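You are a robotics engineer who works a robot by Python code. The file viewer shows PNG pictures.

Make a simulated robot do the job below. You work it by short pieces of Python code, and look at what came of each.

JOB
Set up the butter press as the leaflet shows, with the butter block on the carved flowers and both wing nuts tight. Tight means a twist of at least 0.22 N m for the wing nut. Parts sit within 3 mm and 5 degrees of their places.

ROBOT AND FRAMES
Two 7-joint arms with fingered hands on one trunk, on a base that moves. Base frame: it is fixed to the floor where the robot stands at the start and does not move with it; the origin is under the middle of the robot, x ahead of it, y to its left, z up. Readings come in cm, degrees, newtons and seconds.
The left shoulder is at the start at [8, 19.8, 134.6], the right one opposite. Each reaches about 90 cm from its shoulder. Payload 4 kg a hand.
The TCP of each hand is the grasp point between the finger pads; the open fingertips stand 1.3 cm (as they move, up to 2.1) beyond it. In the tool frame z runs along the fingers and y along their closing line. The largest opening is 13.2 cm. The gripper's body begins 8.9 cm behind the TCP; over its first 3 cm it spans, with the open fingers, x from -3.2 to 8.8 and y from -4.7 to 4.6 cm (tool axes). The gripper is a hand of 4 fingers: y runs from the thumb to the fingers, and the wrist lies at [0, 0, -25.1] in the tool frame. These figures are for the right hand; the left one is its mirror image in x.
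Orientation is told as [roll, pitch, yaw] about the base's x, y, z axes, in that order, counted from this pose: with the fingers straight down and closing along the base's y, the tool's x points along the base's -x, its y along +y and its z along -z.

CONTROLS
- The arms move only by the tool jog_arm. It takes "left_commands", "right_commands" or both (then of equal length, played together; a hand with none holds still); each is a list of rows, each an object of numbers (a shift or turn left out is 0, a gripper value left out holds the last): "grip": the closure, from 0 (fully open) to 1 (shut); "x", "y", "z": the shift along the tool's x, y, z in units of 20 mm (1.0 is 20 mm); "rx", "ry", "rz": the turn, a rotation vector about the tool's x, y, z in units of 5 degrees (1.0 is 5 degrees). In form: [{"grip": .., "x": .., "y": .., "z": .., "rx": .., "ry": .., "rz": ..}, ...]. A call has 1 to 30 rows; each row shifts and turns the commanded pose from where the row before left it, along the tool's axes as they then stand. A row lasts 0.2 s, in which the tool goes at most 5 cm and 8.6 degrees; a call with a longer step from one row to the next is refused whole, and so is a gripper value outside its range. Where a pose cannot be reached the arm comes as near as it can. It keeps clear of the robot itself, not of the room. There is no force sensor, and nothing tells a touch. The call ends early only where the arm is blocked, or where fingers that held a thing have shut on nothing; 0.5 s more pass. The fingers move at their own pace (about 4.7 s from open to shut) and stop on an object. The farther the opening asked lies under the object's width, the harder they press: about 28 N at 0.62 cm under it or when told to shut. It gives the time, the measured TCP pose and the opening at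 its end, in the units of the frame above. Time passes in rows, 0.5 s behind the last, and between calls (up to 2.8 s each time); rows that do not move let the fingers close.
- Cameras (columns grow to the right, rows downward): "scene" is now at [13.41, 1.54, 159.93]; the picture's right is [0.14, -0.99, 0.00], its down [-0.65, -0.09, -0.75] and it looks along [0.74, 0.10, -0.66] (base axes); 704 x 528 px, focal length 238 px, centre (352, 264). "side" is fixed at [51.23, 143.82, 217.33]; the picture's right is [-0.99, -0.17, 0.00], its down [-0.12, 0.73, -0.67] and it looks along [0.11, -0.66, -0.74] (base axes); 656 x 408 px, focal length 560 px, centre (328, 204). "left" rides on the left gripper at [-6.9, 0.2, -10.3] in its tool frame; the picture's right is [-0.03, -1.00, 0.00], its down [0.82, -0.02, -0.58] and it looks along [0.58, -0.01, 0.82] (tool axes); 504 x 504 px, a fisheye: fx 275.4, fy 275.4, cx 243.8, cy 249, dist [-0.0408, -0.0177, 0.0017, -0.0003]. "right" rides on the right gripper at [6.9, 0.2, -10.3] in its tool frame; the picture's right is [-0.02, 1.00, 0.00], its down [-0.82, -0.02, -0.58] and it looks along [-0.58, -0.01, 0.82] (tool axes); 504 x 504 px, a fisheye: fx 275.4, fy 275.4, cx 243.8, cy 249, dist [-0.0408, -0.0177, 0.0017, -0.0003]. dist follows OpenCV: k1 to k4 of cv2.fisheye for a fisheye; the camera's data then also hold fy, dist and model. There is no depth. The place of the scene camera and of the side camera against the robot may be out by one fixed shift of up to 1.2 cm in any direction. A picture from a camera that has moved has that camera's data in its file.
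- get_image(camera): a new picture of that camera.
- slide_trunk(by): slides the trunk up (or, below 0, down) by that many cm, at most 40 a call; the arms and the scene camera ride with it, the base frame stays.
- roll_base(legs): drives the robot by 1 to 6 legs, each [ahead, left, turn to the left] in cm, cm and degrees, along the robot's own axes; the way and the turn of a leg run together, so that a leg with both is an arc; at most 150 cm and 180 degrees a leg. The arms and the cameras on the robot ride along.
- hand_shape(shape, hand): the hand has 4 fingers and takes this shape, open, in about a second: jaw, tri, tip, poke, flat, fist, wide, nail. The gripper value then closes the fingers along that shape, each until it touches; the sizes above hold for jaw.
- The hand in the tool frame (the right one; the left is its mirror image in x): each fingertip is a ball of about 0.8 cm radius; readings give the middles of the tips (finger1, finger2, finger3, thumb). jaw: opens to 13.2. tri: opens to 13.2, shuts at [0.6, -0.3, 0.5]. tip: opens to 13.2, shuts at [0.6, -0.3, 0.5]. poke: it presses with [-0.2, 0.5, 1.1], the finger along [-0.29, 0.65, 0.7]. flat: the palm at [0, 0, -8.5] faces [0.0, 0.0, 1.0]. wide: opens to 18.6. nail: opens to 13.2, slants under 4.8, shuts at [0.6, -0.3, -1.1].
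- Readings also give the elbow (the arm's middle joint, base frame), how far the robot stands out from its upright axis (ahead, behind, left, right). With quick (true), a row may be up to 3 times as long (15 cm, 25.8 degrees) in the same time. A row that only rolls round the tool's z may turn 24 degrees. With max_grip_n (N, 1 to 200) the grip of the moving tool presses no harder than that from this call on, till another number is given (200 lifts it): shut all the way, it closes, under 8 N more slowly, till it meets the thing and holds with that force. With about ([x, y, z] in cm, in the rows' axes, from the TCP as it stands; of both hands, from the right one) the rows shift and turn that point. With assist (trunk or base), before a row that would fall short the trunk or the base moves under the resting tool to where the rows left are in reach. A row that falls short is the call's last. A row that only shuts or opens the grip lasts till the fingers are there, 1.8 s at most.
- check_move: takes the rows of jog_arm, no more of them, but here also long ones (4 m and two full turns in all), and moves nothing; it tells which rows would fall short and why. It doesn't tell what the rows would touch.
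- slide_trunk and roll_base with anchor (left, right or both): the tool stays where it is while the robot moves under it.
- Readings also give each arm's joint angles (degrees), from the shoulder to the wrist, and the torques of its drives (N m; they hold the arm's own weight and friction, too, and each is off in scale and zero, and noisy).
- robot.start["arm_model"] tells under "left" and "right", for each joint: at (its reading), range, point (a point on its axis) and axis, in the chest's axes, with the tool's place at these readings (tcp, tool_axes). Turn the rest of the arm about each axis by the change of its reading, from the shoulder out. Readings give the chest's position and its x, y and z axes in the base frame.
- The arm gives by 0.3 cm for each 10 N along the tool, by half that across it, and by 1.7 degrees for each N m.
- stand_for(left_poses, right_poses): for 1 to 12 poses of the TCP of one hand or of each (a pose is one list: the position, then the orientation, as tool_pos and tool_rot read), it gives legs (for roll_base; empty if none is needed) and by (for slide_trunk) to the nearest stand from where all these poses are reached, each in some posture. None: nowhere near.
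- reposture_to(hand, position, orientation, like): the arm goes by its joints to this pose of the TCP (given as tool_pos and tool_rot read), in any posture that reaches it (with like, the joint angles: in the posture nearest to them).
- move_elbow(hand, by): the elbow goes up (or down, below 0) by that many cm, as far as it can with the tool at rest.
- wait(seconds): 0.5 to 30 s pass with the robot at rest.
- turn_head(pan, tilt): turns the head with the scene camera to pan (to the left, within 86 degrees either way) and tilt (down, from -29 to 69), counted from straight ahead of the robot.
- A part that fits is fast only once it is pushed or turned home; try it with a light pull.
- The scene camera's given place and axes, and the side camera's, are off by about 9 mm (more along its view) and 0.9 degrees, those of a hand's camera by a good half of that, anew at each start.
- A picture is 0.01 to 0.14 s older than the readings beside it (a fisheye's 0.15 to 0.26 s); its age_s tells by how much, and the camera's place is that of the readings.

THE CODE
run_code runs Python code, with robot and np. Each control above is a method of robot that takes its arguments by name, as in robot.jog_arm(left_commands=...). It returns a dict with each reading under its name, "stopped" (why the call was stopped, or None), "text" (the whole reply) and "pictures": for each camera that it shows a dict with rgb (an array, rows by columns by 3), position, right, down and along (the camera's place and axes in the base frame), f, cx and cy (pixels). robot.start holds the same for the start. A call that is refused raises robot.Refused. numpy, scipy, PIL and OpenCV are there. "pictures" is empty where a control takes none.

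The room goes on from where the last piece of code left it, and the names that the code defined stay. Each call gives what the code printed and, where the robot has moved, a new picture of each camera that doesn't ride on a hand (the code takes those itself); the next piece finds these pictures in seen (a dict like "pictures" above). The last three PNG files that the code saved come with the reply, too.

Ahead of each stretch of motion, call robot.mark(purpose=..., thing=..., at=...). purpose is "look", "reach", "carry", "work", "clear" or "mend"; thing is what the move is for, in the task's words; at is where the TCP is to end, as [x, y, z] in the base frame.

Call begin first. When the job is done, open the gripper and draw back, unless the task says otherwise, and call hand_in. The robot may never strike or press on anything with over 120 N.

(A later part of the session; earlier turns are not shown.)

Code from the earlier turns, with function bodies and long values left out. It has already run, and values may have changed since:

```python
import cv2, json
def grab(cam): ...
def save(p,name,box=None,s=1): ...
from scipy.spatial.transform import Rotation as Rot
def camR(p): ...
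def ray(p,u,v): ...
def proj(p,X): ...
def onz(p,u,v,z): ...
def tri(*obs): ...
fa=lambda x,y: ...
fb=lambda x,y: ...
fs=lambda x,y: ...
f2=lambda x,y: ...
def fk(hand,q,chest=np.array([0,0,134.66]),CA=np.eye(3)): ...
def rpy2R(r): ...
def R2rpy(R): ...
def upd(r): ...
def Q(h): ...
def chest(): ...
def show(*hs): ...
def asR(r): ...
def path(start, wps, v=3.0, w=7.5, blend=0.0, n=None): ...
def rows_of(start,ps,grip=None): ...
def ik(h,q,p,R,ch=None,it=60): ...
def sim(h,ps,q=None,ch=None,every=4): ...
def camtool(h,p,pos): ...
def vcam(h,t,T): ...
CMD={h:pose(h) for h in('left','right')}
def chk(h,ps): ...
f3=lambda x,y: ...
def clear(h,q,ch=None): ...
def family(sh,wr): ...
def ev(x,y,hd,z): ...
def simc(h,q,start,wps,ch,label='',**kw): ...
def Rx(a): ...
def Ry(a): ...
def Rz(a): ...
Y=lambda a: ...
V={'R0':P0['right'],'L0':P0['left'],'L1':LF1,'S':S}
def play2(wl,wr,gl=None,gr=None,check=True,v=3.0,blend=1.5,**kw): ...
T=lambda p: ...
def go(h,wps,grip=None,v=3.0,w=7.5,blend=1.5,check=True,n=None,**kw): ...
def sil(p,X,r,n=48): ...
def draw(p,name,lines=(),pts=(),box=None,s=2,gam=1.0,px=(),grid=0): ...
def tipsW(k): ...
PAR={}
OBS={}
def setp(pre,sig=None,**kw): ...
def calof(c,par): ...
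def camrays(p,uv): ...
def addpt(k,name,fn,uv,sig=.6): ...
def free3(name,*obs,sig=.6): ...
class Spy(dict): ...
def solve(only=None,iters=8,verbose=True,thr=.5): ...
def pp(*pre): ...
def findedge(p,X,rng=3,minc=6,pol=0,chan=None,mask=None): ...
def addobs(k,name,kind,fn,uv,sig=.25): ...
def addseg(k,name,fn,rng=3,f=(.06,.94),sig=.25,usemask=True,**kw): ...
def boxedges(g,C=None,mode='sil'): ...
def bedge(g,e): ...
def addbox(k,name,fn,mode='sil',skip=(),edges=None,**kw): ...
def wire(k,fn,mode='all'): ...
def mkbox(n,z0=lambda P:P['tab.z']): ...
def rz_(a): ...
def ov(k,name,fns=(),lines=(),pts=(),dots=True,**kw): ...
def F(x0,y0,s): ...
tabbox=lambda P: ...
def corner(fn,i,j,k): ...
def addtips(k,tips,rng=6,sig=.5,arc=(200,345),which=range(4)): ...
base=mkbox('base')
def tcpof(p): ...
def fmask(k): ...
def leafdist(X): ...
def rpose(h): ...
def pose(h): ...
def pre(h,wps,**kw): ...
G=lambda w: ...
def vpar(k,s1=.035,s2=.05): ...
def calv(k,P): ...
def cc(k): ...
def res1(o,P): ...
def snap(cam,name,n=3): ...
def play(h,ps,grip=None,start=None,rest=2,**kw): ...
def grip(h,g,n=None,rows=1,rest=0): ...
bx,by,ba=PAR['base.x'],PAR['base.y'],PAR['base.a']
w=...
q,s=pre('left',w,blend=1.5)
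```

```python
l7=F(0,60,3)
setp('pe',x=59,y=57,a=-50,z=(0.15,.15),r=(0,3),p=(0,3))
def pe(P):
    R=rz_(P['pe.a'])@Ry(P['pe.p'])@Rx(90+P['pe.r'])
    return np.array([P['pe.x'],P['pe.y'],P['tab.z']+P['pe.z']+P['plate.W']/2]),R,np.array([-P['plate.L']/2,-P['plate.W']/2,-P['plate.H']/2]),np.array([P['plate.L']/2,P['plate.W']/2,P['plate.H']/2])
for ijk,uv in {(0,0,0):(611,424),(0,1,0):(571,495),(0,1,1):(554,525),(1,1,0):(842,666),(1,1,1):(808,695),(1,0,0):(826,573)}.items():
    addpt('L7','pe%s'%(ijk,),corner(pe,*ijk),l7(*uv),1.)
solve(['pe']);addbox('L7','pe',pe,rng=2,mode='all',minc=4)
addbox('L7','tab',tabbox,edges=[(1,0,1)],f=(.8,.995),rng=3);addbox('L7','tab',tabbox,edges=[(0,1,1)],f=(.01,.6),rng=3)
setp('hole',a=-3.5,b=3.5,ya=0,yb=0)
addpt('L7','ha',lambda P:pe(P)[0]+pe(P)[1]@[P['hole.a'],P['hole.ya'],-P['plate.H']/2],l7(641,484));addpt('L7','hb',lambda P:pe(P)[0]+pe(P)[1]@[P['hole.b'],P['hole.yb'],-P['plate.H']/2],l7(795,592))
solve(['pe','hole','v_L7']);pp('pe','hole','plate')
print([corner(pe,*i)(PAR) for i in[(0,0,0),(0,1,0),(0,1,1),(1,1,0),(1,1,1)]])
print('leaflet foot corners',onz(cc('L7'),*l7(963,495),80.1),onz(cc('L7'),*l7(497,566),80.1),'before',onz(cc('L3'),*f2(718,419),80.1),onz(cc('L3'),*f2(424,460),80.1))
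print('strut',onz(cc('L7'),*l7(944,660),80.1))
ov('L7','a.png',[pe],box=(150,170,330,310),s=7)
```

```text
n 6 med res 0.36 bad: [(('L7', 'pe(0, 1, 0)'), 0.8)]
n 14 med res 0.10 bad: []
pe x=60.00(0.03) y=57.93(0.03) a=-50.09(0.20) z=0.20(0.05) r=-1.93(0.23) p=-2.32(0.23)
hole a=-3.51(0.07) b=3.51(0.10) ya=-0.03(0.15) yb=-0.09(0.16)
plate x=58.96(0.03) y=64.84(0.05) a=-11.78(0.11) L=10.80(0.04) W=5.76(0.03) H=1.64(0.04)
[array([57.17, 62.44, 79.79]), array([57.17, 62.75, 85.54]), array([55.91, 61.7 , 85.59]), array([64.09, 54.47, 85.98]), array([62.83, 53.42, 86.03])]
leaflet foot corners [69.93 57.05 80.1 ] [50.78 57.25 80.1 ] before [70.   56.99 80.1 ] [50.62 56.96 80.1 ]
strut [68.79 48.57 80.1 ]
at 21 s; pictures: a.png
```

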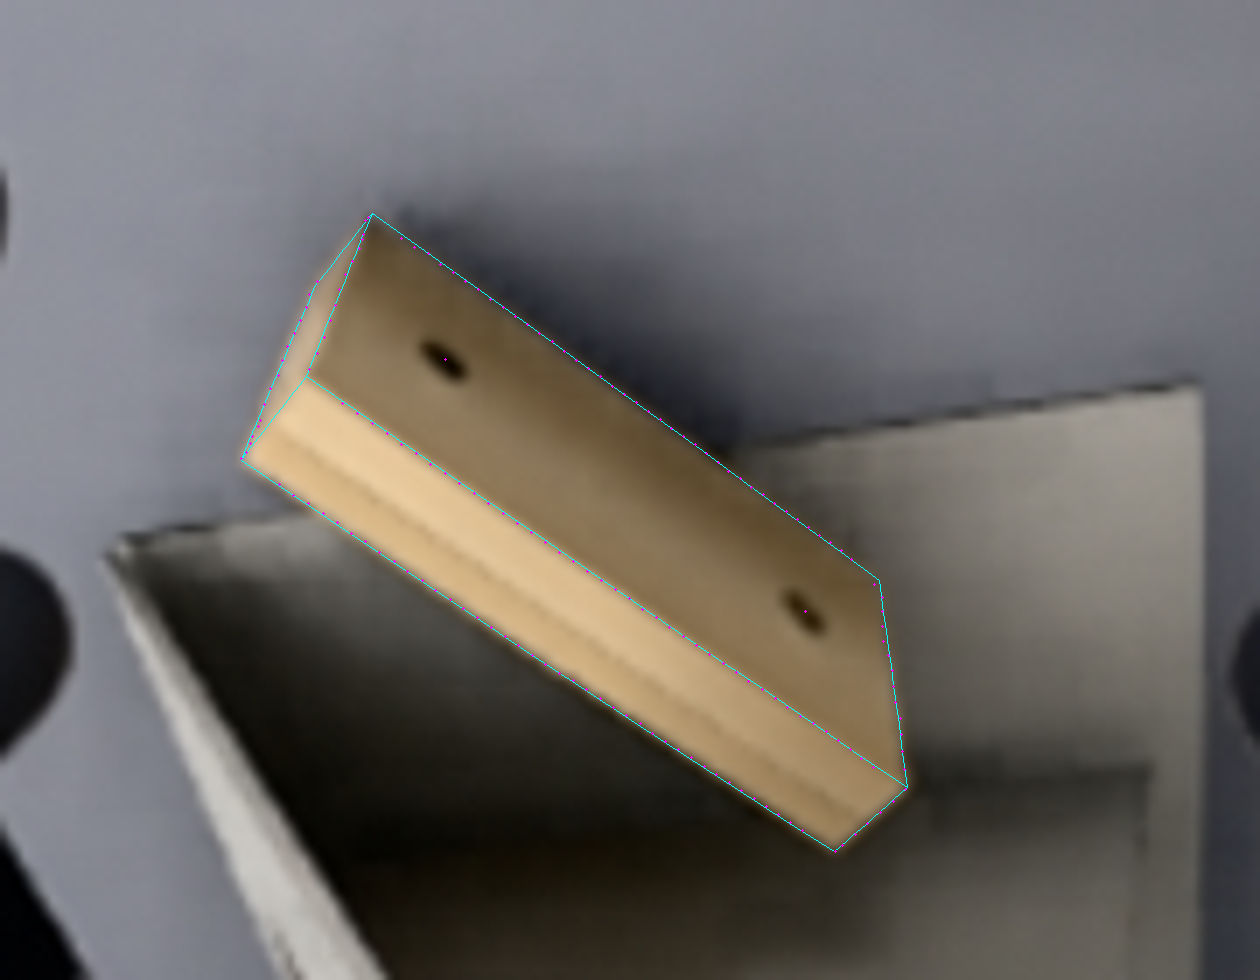

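```python
def handpts(h,t,R,op):
    sg=1 if h=='right' else -1;L=[]
    for sx in(-1.8,1.8):
        for sy in(-1,1):
            y=op/2+.8;ch=np.array([[sx,sy*y,.55],[sx,sy*(y+1.5-.07*op),-1.5],[sx,sy*(4.6+.17*op),-4.5],[sx,sy*3.2,-8.8]])
            for i in range(3):
                for f in np.linspace(0,1,4): L.append(np.r_[ch[i]+f*(ch[i+1]-ch[i]),.8+.2*i])
    for x in(-2,2):
        for y in(-3.3,3.3):
            for z in(-10,-13):L.append([x,y,z,1.5])
    L+=[[sg*7.3,0,-10.8,2.],[-sg*4.3,0,-14.5,1.6]]
    L=np.array(L);return L[:,:3]@R.T+t,L[:,3]
def hclear(h,t,R,op):
    X,r=handpts(h,t,R,op);return (leafdist(X)-r).min(),(X[:,2]-r).min()-PAR['tab.z']
o,Rp,_,_=pe(PAR);u=-Rp[:,0];wv=Rp[:,1];nf=Rp[:,2];print(o,u,wv,nf)
for tilt in(45,55):
  for camup in(1,-1):
    z=-(np.sin(np.radians(tilt))*u+np.cos(np.radians(tilt))*wv);up=-np.cos(np.radians(tilt))*u+np.sin(np.radians(tilt))*wv
    x=-camup*up;Rg=np.c_[x,np.cross(z,x),z];tg=o+3.1*u+.2*wv-.55*z
    print(tilt,camup,tg,R2rpy(Rg),hclear('left',tg,Rg,3.6))
    w=[(tg-7*z,Rg)];q,s=pre('left',w);simc('left',q,s,[(tg,Rg)],chest())
    print(np.min([hclear('left',*a,5) for a in path(pose('left'),w)],0),chk('left',path(pose('left'),w+[(tg,Rg)])).split('\n')[0])
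```

```text
[60.   57.93 82.91] [-0.64  0.77 -0.04] [-0.    0.05  1.  ] [-0.77 -0.64  0.03]
45 1 [57.76 60.64 83.36] [ -2.84 -47.29 -48.08] (np.float64(0.05624288840275815), np.float64(0.9420532772934678))
left         18 q [ 103.  -16.   48.   47.  102. -164.   25.] maxerr 0.00 minclear 4.5 end 9.9 el [ 45.  50. 114.]
             3 q [  98.  -14.   29.   61.   91. -148.   15.] maxerr 0.00 minclear 4.1 end 4.1 el [ 46.  46. 111.]
[2.68 5.66] every row is in reach
45 -1 [57.76 60.64 83.36] [  2.84  47.29 131.92] (np.float64(0.05624288840275815), np.float64(0.9420532772934678))
left         10 q [ 103.  -19.   79.    3.   73. -131.  172.] maxerr 0.00 minclear 5.2 end 9.9 el [ 45.  54. 122.]
             3 q [  98.  -23.   73.    9.   69. -121.  167.] maxerr 0.00 minclear 4.1 end 4.1 el [ 46.  51. 119.]
[3.99 5.66] every row is in reach
55 1 [57.72 60.68 83.28] [ -3.57 -57.27 -47.16] (np.float64(0.26592429798890715), np.float64(0.7503922068314353))
left         18 q [ 106.   -3.   49.   19.   94. -153.    8.] maxerr 0.38 minclear 4.6 end 11.1 el [ 44.  56. 117.]
             3 q [ 101.  -10.   42.   30.   89. -143.    3.] maxerr 0.00 minclear 4.9 end 4.9 el [ 45.  52. 114.]
[2.99 4.5 ] left hand would fall short: row 14, 16 (row 14: joint 1 at its end (1 is at the shoulder); short by 0.6 cm and 4.0 degrees; another posture of the arm reaches the last pose; with assist the robot looks for a place from which the rows are in reach)
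55 -1 [57.72 60.68 83.28] [  3.57  57.27 132.84] (np.float64(0.26592429798890715), np.float64(0.7503922068314353))
left         11 q [ 107.   -1.   57.    2.   80. -138.  172.] maxerr 0.76 minclear 5.4 end 10.9 el [ 44.  58. 120.]
             3 q [ 101.  -10.   57.    7.   78. -130.  169.] maxerr 0.00 minclear 4.9 end 4.9 el [ 45.  55. 118.]
[4.74 4.5 ] left hand would fall short: row 11 (row 11: joint 1, 4, 7 at its end (1 is at the shoulder); short by 0.6 cm and 2.0 degrees; another posture of the arm reaches the last pose; with assist the robot looks for a place from which the rows are in reach)
at 21 s; pictures: scene, side
```

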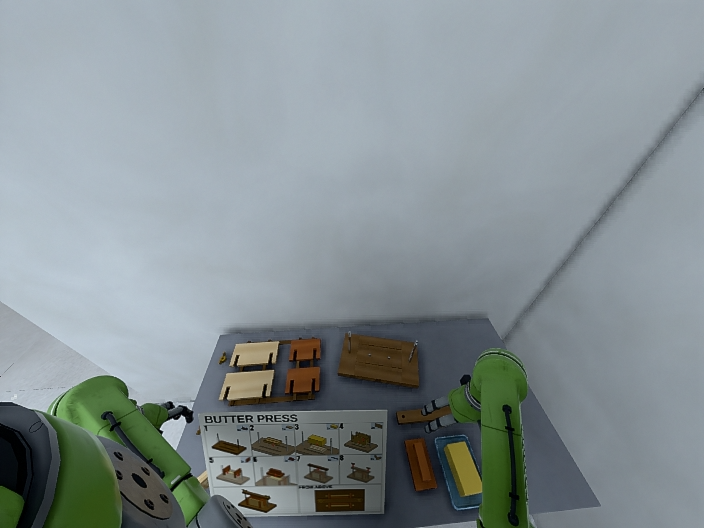

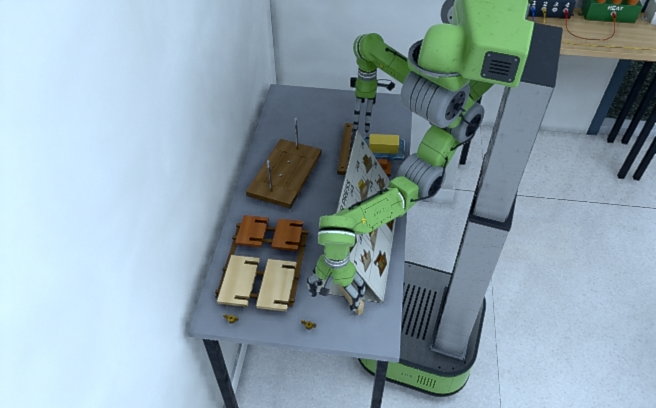

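```python
def onplane(p,uv,X0,n):
    d=ray(p,*uv);return p['position']+d*((X0-p['position'])@n)/(d@n)
for k,pts in [('L6',[f3(460,600),f3(287,729)]),('L7',[l7(302,440),l7(187,578)]),('L5',[l7(275,443),l7(180,580)]),('L3',[f2(166,417),f2(127,509)])]:
    t,R=tcpof(k);print(k,V[k]['tips'][0],[R.T@(onplane(cc(k),uv,t+R@[x,0,0],R[:,0])-t) for uv,x in zip(pts,(-2.65,-2.8))])
t,R=tcpof('L7');print('thumb',[R.T@(onplane(cc('L7'),l7(1140,468),t+R@[-2.65,0,0],R[:,0])-t)])
print('leaflet edge',[onplane(cc('L7'),l7(*a),np.array([0,57.1,0]),np.array([0,1.,0])) for a in[(508,566),(640,775),(800,1015)]])
```

```text
L6 [-1.81  2.04  0.49] [array([-2.65,  3.69, -1.12]), array([-2.8 ,  4.65, -4.44])]
L7 [-1.7   5.24  0.59] [array([-2.65,  5.99, -1.55]), array([-2.8 ,  5.76, -4.98])]
L5 [-1.86  5.92  0.57] [array([-2.65,  6.37, -1.66]), array([-2.8 ,  5.79, -5.05])]
L3 [-1.83  7.36  0.47] [array([-2.65,  6.61, -2.12]), array([-2.8 ,  5.44, -5.39])]
thumb [array([-2.65, -5.35, -1.73])]
leaflet edge [array([51.22, 57.1 , 80.01]), array([58.21, 57.1 , 92.21]), array([ 62.43,  57.1 , 100.01])]
at 21 s; pictures: none, as the robot has not moved
```

```python
def fchain(y,z=.55):
    ys=[.8,2.04,5.24,5.92,7.36]
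    return np.array([[y,z],[np.interp(y,ys,[2.65,3.69,5.99,6.37,6.61]),np.interp(y,ys,[-.9,-1.12,-1.55,-1.66,-2.12])],[np.interp(y,ys,[4.1,4.65,5.76,5.79,5.44]),np.interp(y,ys,[-4.2,-4.44,-4.98,-5.05,-5.39])],[2.8,-8.8]])
def handpts(h,t,R,op):
    sg=1 if h=='right' else -1;L=[];c=fchain(op/2+.8)
    for sx in(-1.8,1.8):
        for sy in(-1,1):
            ch=np.c_[[sx]*4,sy*c[:,0],c[:,1]]
            for i in range(3):
                for f in np.linspace(0,1,4): L.append(np.r_[ch[i]+f*(ch[i+1]-ch[i]),.8+.13*(i+f)])
    for x in(-2,2):
        for y in(-3.3,3.3):
            for z in(-10,-13):L.append([x,y,z,1.5])
    L+=[[sg*7.3,0,-10.8,2.],[-sg*4.3,0,-14.5,1.6]]
    L=np.array(L);return L[:,:3]@R.T+t,L[:,3]
for tilt,out in((50,3.4),(55,3.55),(60,3.7)):
    camup=1
    z=-(np.sin(np.radians(tilt))*u+np.cos(np.radians(tilt))*wv);up=-np.cos(np.radians(tilt))*u+np.sin(np.radians(tilt))*wv
    x=-camup*up;Rg=np.c_[x,np.cross(z,x),z];tg=o+out*u+.1*wv-.5*z
    print(tilt,tg,hclear('left',tg,Rg,3.0))
    w=[(tg+2.2*u+[0,0,5.5],Rg)];q,s=pre('left',w);q,s=simc('left',q,s,[(tg,Rg)],chest())
    print(np.min([hclear('left',*a,5) for a in path(pose('left'),w)],0),chk('left',path(pose('left'),w+[(tg,Rg)])).split('\n')[0])
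    sg=np.sign(Rg[:,1]@nf);zl=np.array([0,-.766,-.643]);n=np.array([0,-.643,.766]);yl=sg*n;RH=np.c_[np.cross(yl,zl),yl,zl]
    q,s=simc('left',q,s,[(tg+[-1,7,2],Rg),([66,68,92],Rz(-15)@Rg),([80,60,98],Rz(-30)@Rg),([83,36,106],RH)],chest());print(sg,R2rpy(RH))
```

```text
50 [57.58 60.86 83.18] (np.float64(0.26127223641817865), np.float64(0.7083343502710733))
left         18 q [ 102.  -19.   53.   41.  105. -164.   26.] maxerr 0.00 minclear 4.4 end 7.9 el [ 45.  50. 115.]
             2 q [ 100.  -10.   30.   52.   94. -150.   13.] maxerr 0.01 minclear 4.7 end 4.7 el [ 46.  49. 112.]
[1.55 6.09] every row is in reach
             24 q [  28.  -28.   95.   26.   98. -134.  129.] maxerr 0.00 minclear 5.6 end 9.6 el [ 54.  45. 125.]
-1.0 [-49.99   0.     0.  ]
55 [57.46 60.99 83.13] (np.float64(0.4175021191795837), np.float64(0.6154065511886841))
left         18 q [ 104.  -14.   54.   30.  106. -164.   23.] maxerr 0.01 minclear 4.4 end 8.3 el [ 45.  52. 116.]
             2 q [ 102.   -5.   29.   43.   96. -151.   11.] maxerr 0.01 minclear 5.2 end 5.2 el [ 45.  51. 112.]
[1.79 5.99] every row is in reach
             24 q [  28.  -28.   95.   26.   98. -134.  129.] maxerr 0.00 minclear 6.0 end 9.6 el [ 54.  45. 125.]
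-1.0 [-49.99   0.     0.  ]
60 [57.35 61.12 83.09] (np.float64(0.6299557042272813), np.float64(0.5342085692203113))
left         18 q [ 105.   -8.   52.   21.  107. -164.   20.] maxerr 0.13 minclear 4.4 end 8.7 el [ 44.  54. 117.]
             2 q [ 103.    1.   26.   35.   97. -152.    9.] maxerr 0.01 minclear 5.6 end 5.6 el [ 45.  54. 113.]
[2.05 5.91] left hand would fall short: row 14 (row 14: joint 1 at its end (1 is at the shoulder); short by 0.5 cm and 4.0 degrees; another posture of the arm reaches the last pose; with assist the robot looks for a place from which the rows are in reach)
             24 q [  28.  -28.   95.   26.   98. -134.  129.] maxerr 0.00 minclear 6.5 end 9.6 el [ 54.  45. 125.]
-1.0 [-49.99   0.     0.  ]
at 21 s; pictures: scene, side
```

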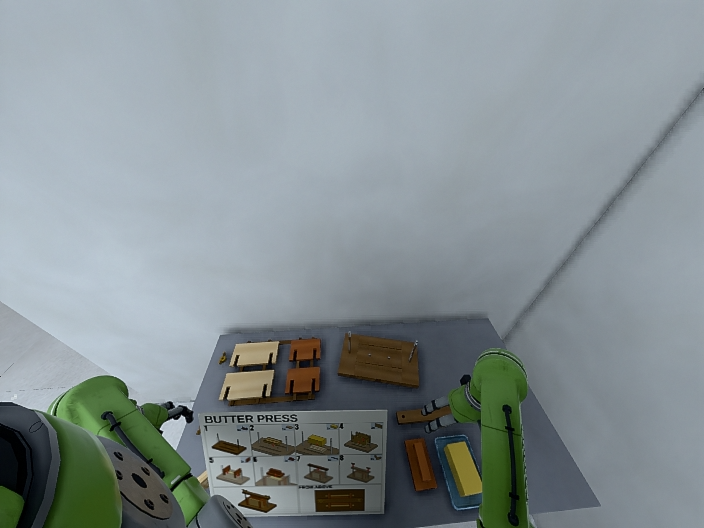

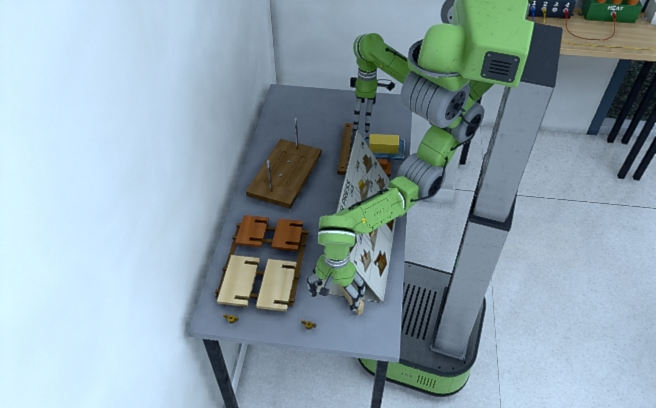

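```python
tilt,out=55,3.55
z=-(np.sin(np.radians(tilt))*u+np.cos(np.radians(tilt))*wv);up=-np.cos(np.radians(tilt))*u+np.sin(np.radians(tilt))*wv
x=-up;Rg=np.c_[x,np.cross(z,x),z];tg=o+out*u+.1*wv-.5*z
robot.mark(purpose='mend',thing='carved plate',at=tg.tolist())
go('left',[(tg+2.2*u+[0,0,5.5],Rg)],grip=G(3.0));show('left')
snap('left','L8');ov('L8','a.png',[pe],lines=[sil(cc('L8'),X,.8) for X in tipsW('L8')],box=(0,0,504,420),s=2.5)
```

```text
left err [0.01 0.19 0.09] [-0.28 -0.33 -0.12]
left [56.07, 62.83, 88.64] [-3.4, -57.6, -47.5] w 3.04 q [103.7, -12.9, 51.5, 31.5, 107.9, -165.1, 24.2] el [44.97, 52.03, 115.97] 
   tq [-0.61, 7.54, 10.68, 4.99, 0.42, 0.39, -0.04] tips [[-1.79, 2.29, 0.44], [1.77, 2.31, 0.52], [1.73, -2.29, 0.55], [-1.79, -2.26, 0.52]]
t 24.8 chest [34.58, 24.51, 143.13] base [34.82, 24.39, -9.6]
at 25 s; pictures: scene, side, a.png
```

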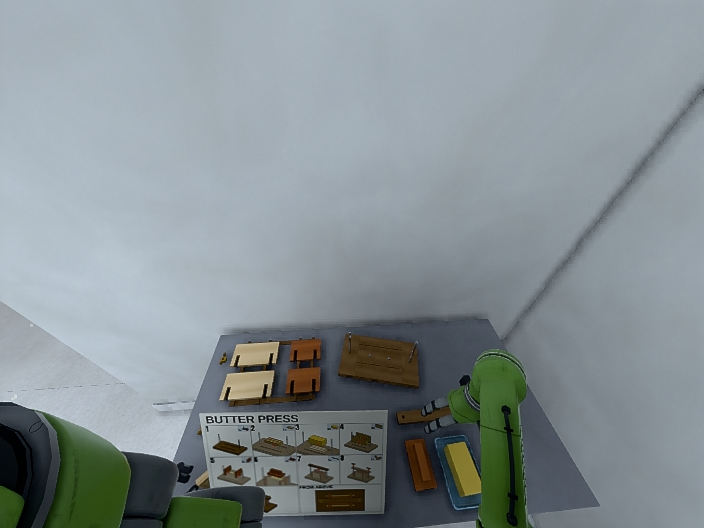

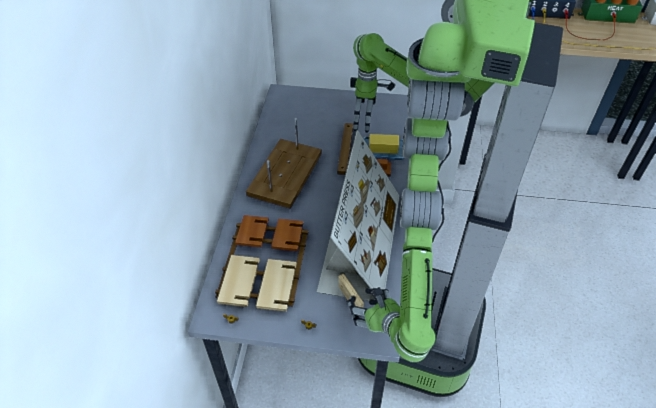

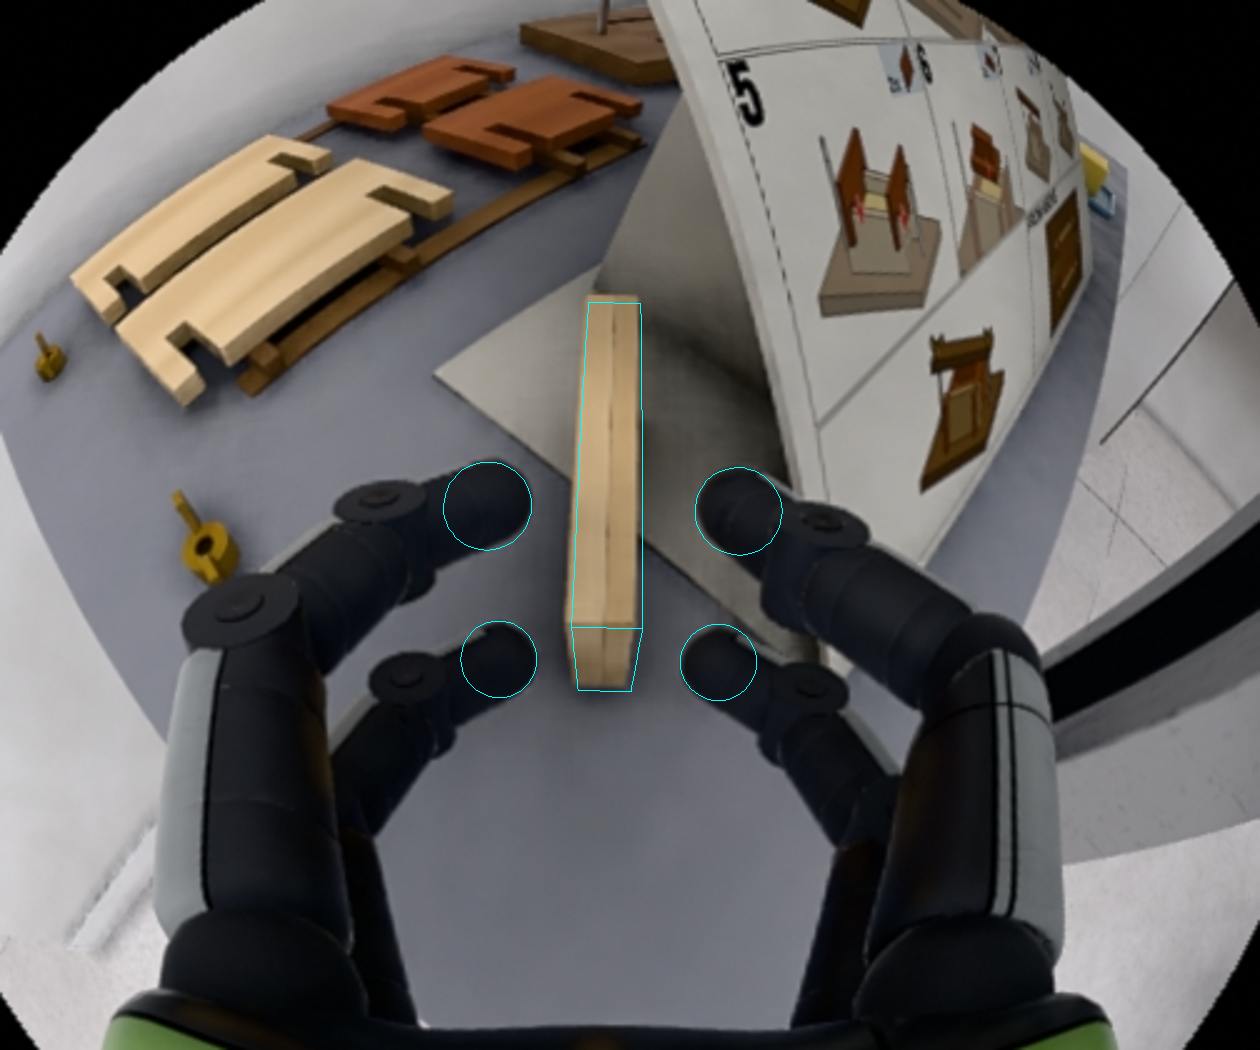

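```python
for rng in(3.5,1.5):
    addbox('L8','pe',pe,rng=rng,mode='all',minc=4,usemask=False);addtips('L8',[[-1.8,2.3,.52],[1.8,2.3,.52],[1.8,-2.3,.52],[-1.8,-2.3,.52]],rng=2,arc=(280,440),sig=.4)
    solve(thr=.7,iters=4)
pp('left','tab','plate','pe','v_L7','v_L8')
o,Rp,_,_=pe(PAR);u=-Rp[:,0];wv=Rp[:,1];nf=Rp[:,2]
z=-(np.sin(np.radians(tilt))*u+np.cos(np.radians(tilt))*wv);up=-np.cos(np.radians(tilt))*u+np.sin(np.radians(tilt))*wv
x=-up;Rg=np.c_[x,np.cross(z,x),z];tg=o+out*u+.1*wv-.5*z;print(tg,hclear('left',tg,Rg,3))
go('left',[(tg,Rg)],v=1.2,rest=0)
grip('left',G(1.25),10,rest=3)
snap('left','L9');ov('L9','a.png',[pe],lines=[sil(cc('L9'),X,.8) for X in tipsW('L9')],box=(0,0,504,420),s=2.5)
upd(robot.wait(seconds=1));show('left')
```

```text
n 262 med res 0.16 bad: [(('L0', 'tabc01'), 1.0), (('L3', 'tabc01'), 0.8), (('R2', 'base(1, 0, 0)'), 2.0)]
n 262 med res 0.16 bad: [(('L0', 'tabc01'), 1.0), (('L3', 'tabc01'), 0.8), (('R2', 'base(1, 0, 0)'), 2.0)]
left 0=0.06(0.02) 1=0.10(0.02) 2=-0.30(0.02) 3=0.14(0.07) 4=-0.38(0.07) 5=-0.40(0.05)
tab z=79.92(0.05) x0=47.71(0.03) y1=71.28(0.04) y0=-42.31(0.13) x1=105.55(0.20) a=2.28(0.03) t=2.72(0.04)
plate x=58.95(0.03) y=64.83(0.03) a=-11.80(0.11) L=10.75(0.03) W=5.75(0.02) H=1.60(0.01)
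pe x=60.10(0.02) y=58.02(0.03) a=-50.45(0.10) z=0.39(0.04) r=-1.86(0.15) p=-2.50(0.12)
v_L7 0=0.03(0.03) 1=0.00(0.03) 2=-0.06(0.03) 3=-0.00(0.04) 4=0.03(0.04) 5=0.01(0.04)
v_L8 0=-0.01(0.02) 1=0.00(0.02) 2=0.04(0.03) 3=-0.03(0.05) 4=0.01(0.05) 5=-0.02(0.05)
[57.58 61.09 83.39] (np.float64(0.5243177791541483), np.float64(0.7875537139076272))
left err [-0.1   0.09  0.02] [0.23 0.32 0.13]
left [57.56, 61.12, 83.37] [-3.7, -56.9, -47.3] w 1.47 q [101.3, -8.7, 38.7, 34.7, 91.8, -146.9, 7.0] el [45.47, 51.53, 113.58] 
   tq [-0.29, 7.69, 9.46, 4.6, 0.55, 0.07, -0.08] tips [[-1.75, 1.42, 0.44], [1.81, 1.42, 0.43], [1.8, -1.31, 0.43], [-1.81, -1.37, 0.55]]
t 28.0 chest [34.53, 24.45, 142.57] base [34.82, 24.39, -9.6]
left [57.56, 61.12, 83.37] [-3.7, -56.9, -47.3] w 1.47 q [101.3, -8.7, 38.7, 34.7, 91.8, -146.9, 7.0] el [45.47, 51.53, 113.58] 
   tq [-0.27, 7.59, 9.46, 4.59, 0.55, 0.09, -0.08] tips [[-1.75, 1.42, 0.44], [1.81, 1.42, 0.43], [1.8, -1.31, 0.43], [-1.81, -1.37, 0.55]]
t 29.0 chest [34.53, 24.45, 142.57] base [34.82, 24.39, -9.6]
at 29 s; pictures: scene, side, a.png
```

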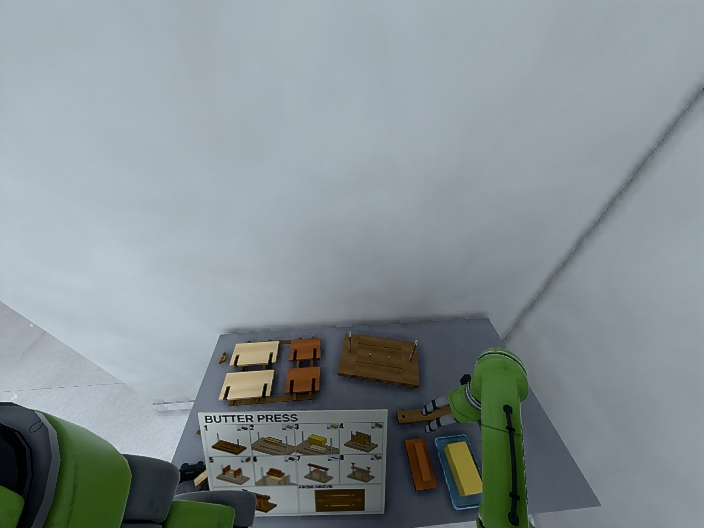

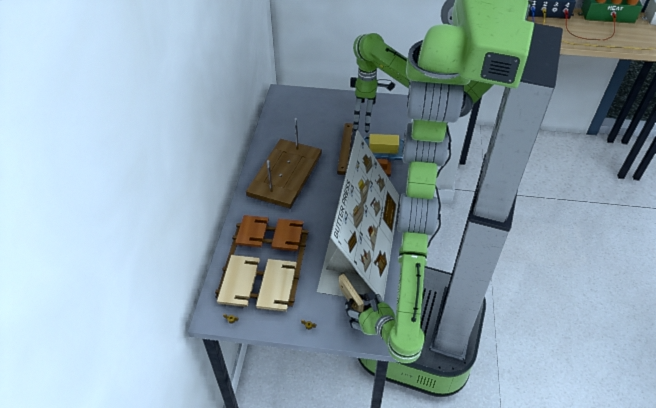

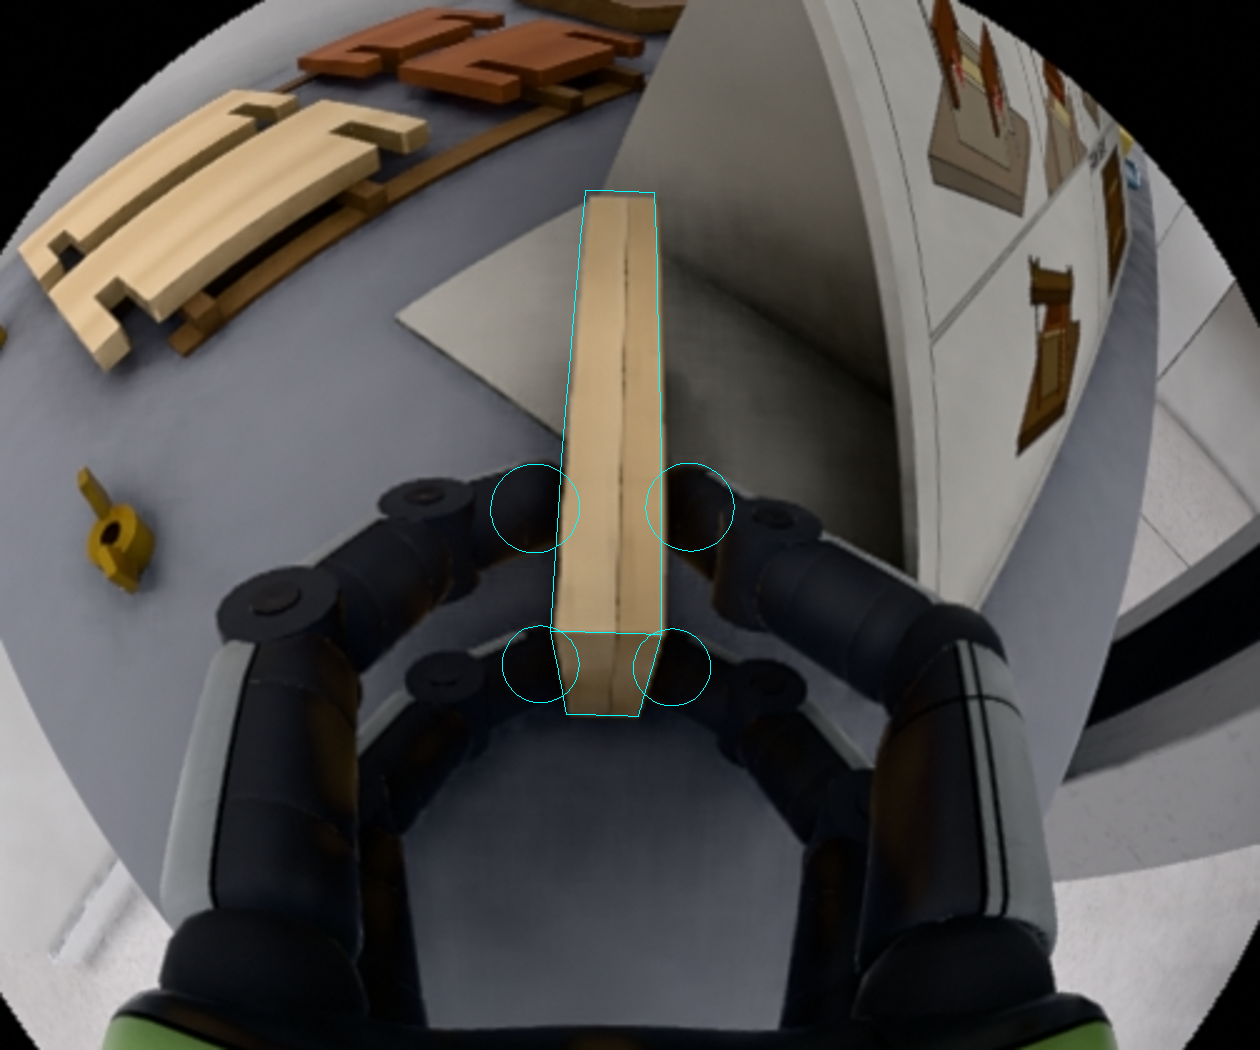

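```python
robot.mark(purpose='mend',thing='carved plate',at=(tg+[0,5.5,1.5]).tolist())
go('left',[(tg+[0,0,.8],Rg,.4),(tg+[0,5.5,1.5],Rg,1.)],blend=1);show('left')
snap('left','L10');t,R=tcpof('L9');t2,R2=tcpof('L10')
def pe2(P):
    o,Rp,lo,hi=pe(P);return R2@R.T@(o-t)+t2,R2@R.T@Rp,lo,hi
ov('L10','a.png',[pe2],lines=[sil(cc('L10'),X,.8) for X in tipsW('L10')],box=(0,0,504,420),s=2.5)
```

```text
left err [0.09 0.24 0.11] [ 0.09 -0.01 -0.09]
left [57.7, 66.82, 84.96] [-3.4, -57.4, -47.9] w 1.45 q [100.8, 5.7, 32.8, 25.9, 91.9, -146.6, 6.6] el [45.3, 57.25, 115.01] 
   tq [-0.61, 10.78, 9.98, 4.23, 0.57, 0.09, -0.09] tips [[-1.75, 1.42, 0.44], [1.81, 1.42, 0.43], [1.8, -1.25, 0.51], [-1.81, -1.37, 0.55]]
t 31.6 chest [34.53, 24.47, 142.57] base [34.82, 24.39, -9.6]
at 32 s; pictures: scene, side, a.png
```

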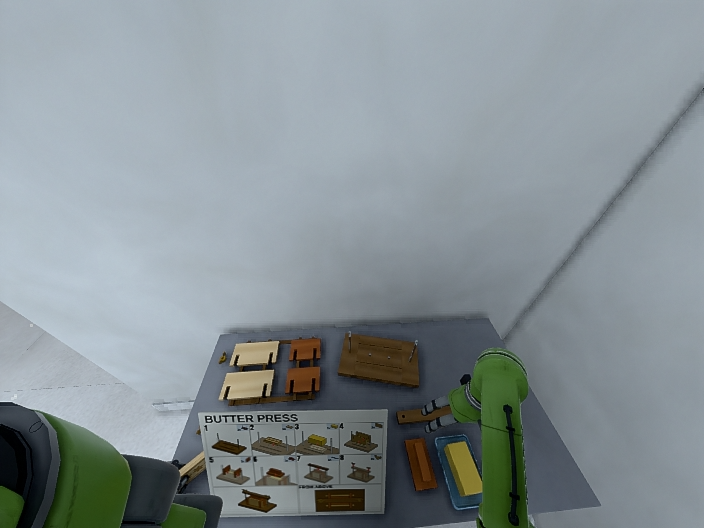

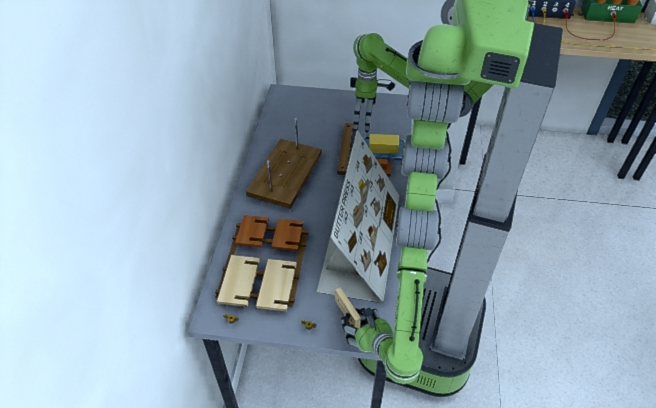

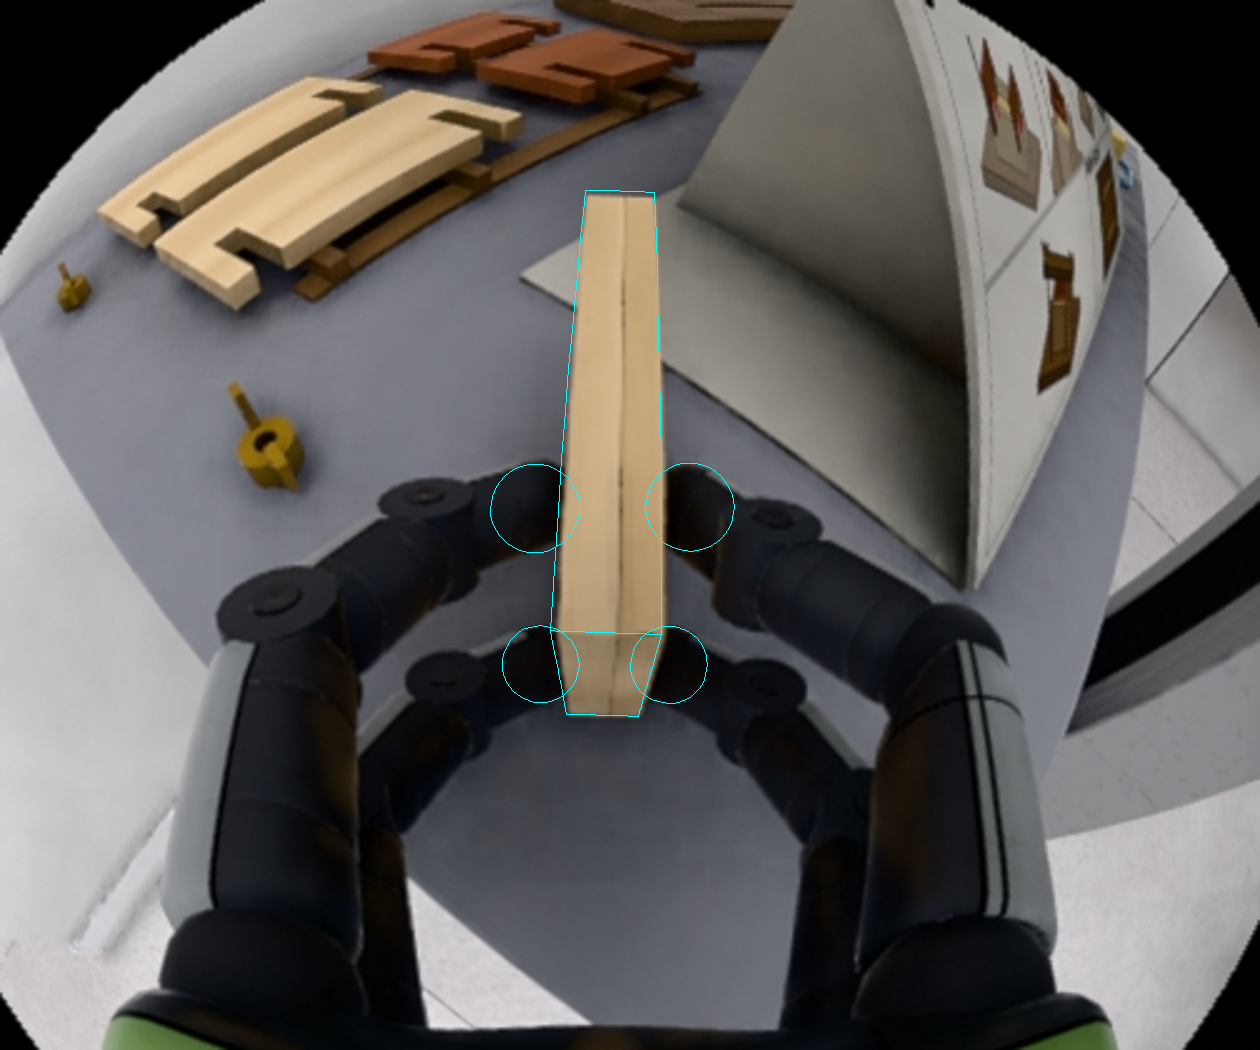

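```python
def heldfn(name,k,dims):
    t,R=tcpof(k)
    def f(P):
        d=dims(P)/2;return t+R@np.array([P[name+'.%d'%i] for i in range(3)]),R@cv2.Rodrigues(np.radians([P[name+'.%d'%i] for i in(3,4,5)]))[0]@HR[name],-d,d
    return f
HR={}
def sethold(name,tR,o,Ro,s1=.3,s2=2.):
    t,R=tR;a=R.T@(o-t);HR[name]=R.T@Ro;setp(name,**{str(i):(a[i],s1) if i<3 else (0,s2) for i in range(6)})
def inhand(name): return np.array([PAR[name+'.%d'%i] for i in range(3)]),cv2.Rodrigues(np.radians([PAR[name+'.%d'%i] for i in(3,4,5)]))[0]@HR[name]
def markheld(k,name):
    for kk,o in OBS.items():
        if kk[0]==k and kk[1].startswith(name): o['held']=True;o.pop('use',None)
pdim=lambda P:np.array([P['plate.L'],P['plate.W'],P['plate.H']])
sethold('hp',tcpof('L9'),*pe(PAR)[:2]);f=heldfn('hp','L10',pdim)
for rng in(4,1.5):
    addbox('L10','hp',f,rng=rng,mode='all',usemask=False,minc=4);markheld('L10','hp');solve(['hp'])
pp('hp')
def hh(tl,Rl,ol,tr,Rr_,orr):
    A,ra=handpts('left',tl,Rl,ol);B,rb=handpts('right',tr,Rr_,orr)
    return (np.linalg.norm(A[:,None]-B[None],axis=2)-ra[:,None]-rb[None]).min()
a,Ra=inhand('hp');tH=np.array([81,31,105.]);RH=rpy2R([-50,0,0]);oP=tH+RH@a;RP=RH@Ra;uu=-RP[:,0];n=RP[:,2]
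RR=np.c_[uu,np.cross(-n,uu),-n]
for off in(0,.5,1,1.5):
    tR=oP-off*uu+(.55+.15)*n;print(off,tR,R2rpy(RR),hh(tH,RH,1.3,tR,RR,7.5),hh(tH,RH,1.3,tR,RR,5.4),hh(tH,RH,3,tR,RR,5.4))
tR=oP-1*uu+.7*n
p,R=pose('left')
wl=[([62,67.5,91],R),([72,67,96],Rz(-15)@R),([81,58,101],Rz(-30)@R),(tH,RH)]
pre('left',wl,blend=1.5);print(np.min([hclear('left',*a,1.5) for a in path(pose('left'),wl,blend=1.5)],0))
wr=[([72,0,104],Y(-5)),(tR+7*n,RR)]
q,s=pre('right',wr);q,s=simc('right',q,s,[(tR,RR)],chest());print([hclear('right',*a,7.5) for a in path(pose('right'),wr)][-4:],hclear('right',tR,RR,7.5))
for yaw in(ba,ba-180):
    q2,s2=simc('right',q,s,[([bx,by,103],Y(yaw))],chest());simc('right',q2,s2,[([bx,by,84],Y(yaw))],chest())
```

```text
n 7 med res 0.13 bad: []
n 7 med res 0.13 bad: [(('L10', 'hp(2, 0, 1)'), 0.5)]
hp 0=-1.98(0.01) 1=0.04(0.01) 2=3.43(0.01) 3=-0.43(0.14) 4=0.27(0.08) 5=0.06(0.10)
0 [ 82.98  27.95 103.3 ] [ 26.17  31.81 -47.47] 1.7376470509171182 0.8794426956704262 1.2822321901879958
0.5 [ 83.27  27.64 103.03] [ 26.17  31.81 -47.47] 1.9116697677201617 1.0570311359647047 1.4391395796535495
1 [ 83.55  27.32 102.77] [ 26.17  31.81 -47.47] 2.107290511127008 1.3106687949436038 1.6604384360965914
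1.5 [ 83.84  27.01 102.51] [ 26.17  31.81 -47.47] 2.3567892678616094 1.6224480151324252 1.9383110585160872
left         22 q [  22.  -38.   95.   36.   94. -126.  129.] maxerr 0.00 minclear 7.6 end 9.0 el [ 51.  44. 123.]
[6.78 4.83]
right        12 q [ -13.  -10.   77.   38.   83. -122.   20.] maxerr 0.00 minclear 11.4 end 12.9 el [ 53.   5. 123.]
             3 q [ -19.   -7.   67.   39.   75. -110.   14.] maxerr 0.00 minclear 8.9 end 8.9 el [ 53.   6. 121.]
[(np.float64(9.022364691960302), np.float64(23.465641816461343)), (np.float64(9.378580239912953), np.float64(23.70392288006252)), (np.float64(10.427889286040193), np.float64(23.9862661498273)), (np.float64(11.551940221691275), np.float64(24.31562805146966))] (np.float64(11.36728014007209), np.float64(18.97707715962342))
             19 q [ -19.   22.   31.   59.   59. -147. -101.] maxerr 0.00 minclear 9.2 end 9.8 el [ 61.   7. 120.]
             7 q [ -19.   34.    1.   47.   30.  -99. -130.] maxerr 0.00 minclear 3.8 end 3.8 el [ 61.   7. 117.]
             9 q [ -19.   13.   67.   20.   43. -123.   63.] maxerr 0.00 minclear 9.5 end 14.3 el [ 60.   7. 127.]
             7 q [-19.  26.  29.  19.  26. -89.  46.] maxerr 0.00 minclear 5.8 end 5.8 el [ 62.   7. 121.]
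at 32 s; pictures: none, as the robot has not moved
```

```python
def play2(wl,wr,gl=None,gr=None,check=True,v=3.0,w=7.5,blend=1.5,rest=2,dry=False,ol=10,orr=8,**kw):
    sl,sr=pose('left'),pose('right')
    n=max(len(path(sl,wl,v=v,w=w)),len(path(sr,wr,v=v,w=w)))
    pl,pr=path(sl,wl,n=n,v=v,w=w,blend=blend),path(sr,wr,n=n,v=v,w=w,blend=blend)
    a,b=rows_of(sl,pl,gl),rows_of(sr,pr,gr)
    print('rows',n,'hand-hand',np.round(min(hh(*x,ol,*y,orr) for x,y in zip(pl,pr)),1))
    if check:
        t=robot.check_move(left_commands=a[:30],right_commands=b[:30])['text']
        if not t.startswith('every'): print(t);raise RuntimeError('check')
    if dry: return pl,pr
    a+=[{'x':0.}]*rest;b+=[{'x':0.}]*rest
    for i in range(0,len(a),30):
        r=upd(robot.jog_arm(left_commands=a[i:i+30],right_commands=b[i:i+30],**kw))
        if r['stopped']:break
    for h,ps in(('left',pl),('right',pr)):
        CMD[h]=ps[-1];p,R=pose(h);print(h,'err',(p-ps[-1][0]).round(2),np.degrees(Rot.from_matrix(R@ps[-1][1].T).as_rotvec()).round(2))
    return r
tR=oP-.3*uu+.7*n
robot.mark(purpose='mend',thing='carved plate',at=tH.tolist())
play2(wl,[([72,0,104],Y(-5)),(tR+6*n,RR)],gr=G(7.6),ol=1.5);show()
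snap('left','L11');snap('right','R6')
ov('L11','a.png',[heldfn('hp','L11',pdim),base],s=2.2);ov('R6','b.png',[heldfn('hp','L11',pdim)],lines=[sil(cc('R6'),X,.8) for X in np.r_[tipsW('R6'),tipsW('L11')]],s=2.2)
```

```text
rows 22 hand-hand 2.6
left err [-0.17 -0.3   0.02] [-0.01  0.02 -0.09]
right err [-0.1  -0.12 -0.04] [-0.14  0.15  0.2 ]
left [81.0, 30.9, 105.11] [-50.0, 0.1, -0.2] w 1.41 q [21.4, -39.4, 96.4, 35.6, 94.3, -126.1, 128.6] el [50.96, 43.74, 123.35] 
   tq [-0.31, 6.69, 13.17, 6.35, 1.02, 0.52, -0.12] tips [[-1.75, 1.42, 0.44], [1.81, 1.42, 0.43], [1.8, -1.25, 0.51], [-1.81, -1.37, 0.55]]
right [83.08, 23.75, 107.86] [26.1, 31.9, -47.3] w 7.68 q [-14.6, -12.7, 81.2, 35.3, 81.0, -119.7, 18.4] el [52.68, 4.86, 123.38] 
   tq [0.43, 11.16, 12.28, 6.55, 0.64, 0.52, 0.03] tips [[1.76, 4.59, 0.53], [-1.76, 4.57, 0.48], [-1.8, -4.66, 0.48], [1.74, -4.62, 0.6]]
t 37.5 chest [34.8, 24.46, 142.56] base [34.82, 24.39, -9.6]
at 38 s; pictures: scene, side, a.png, b.png
```

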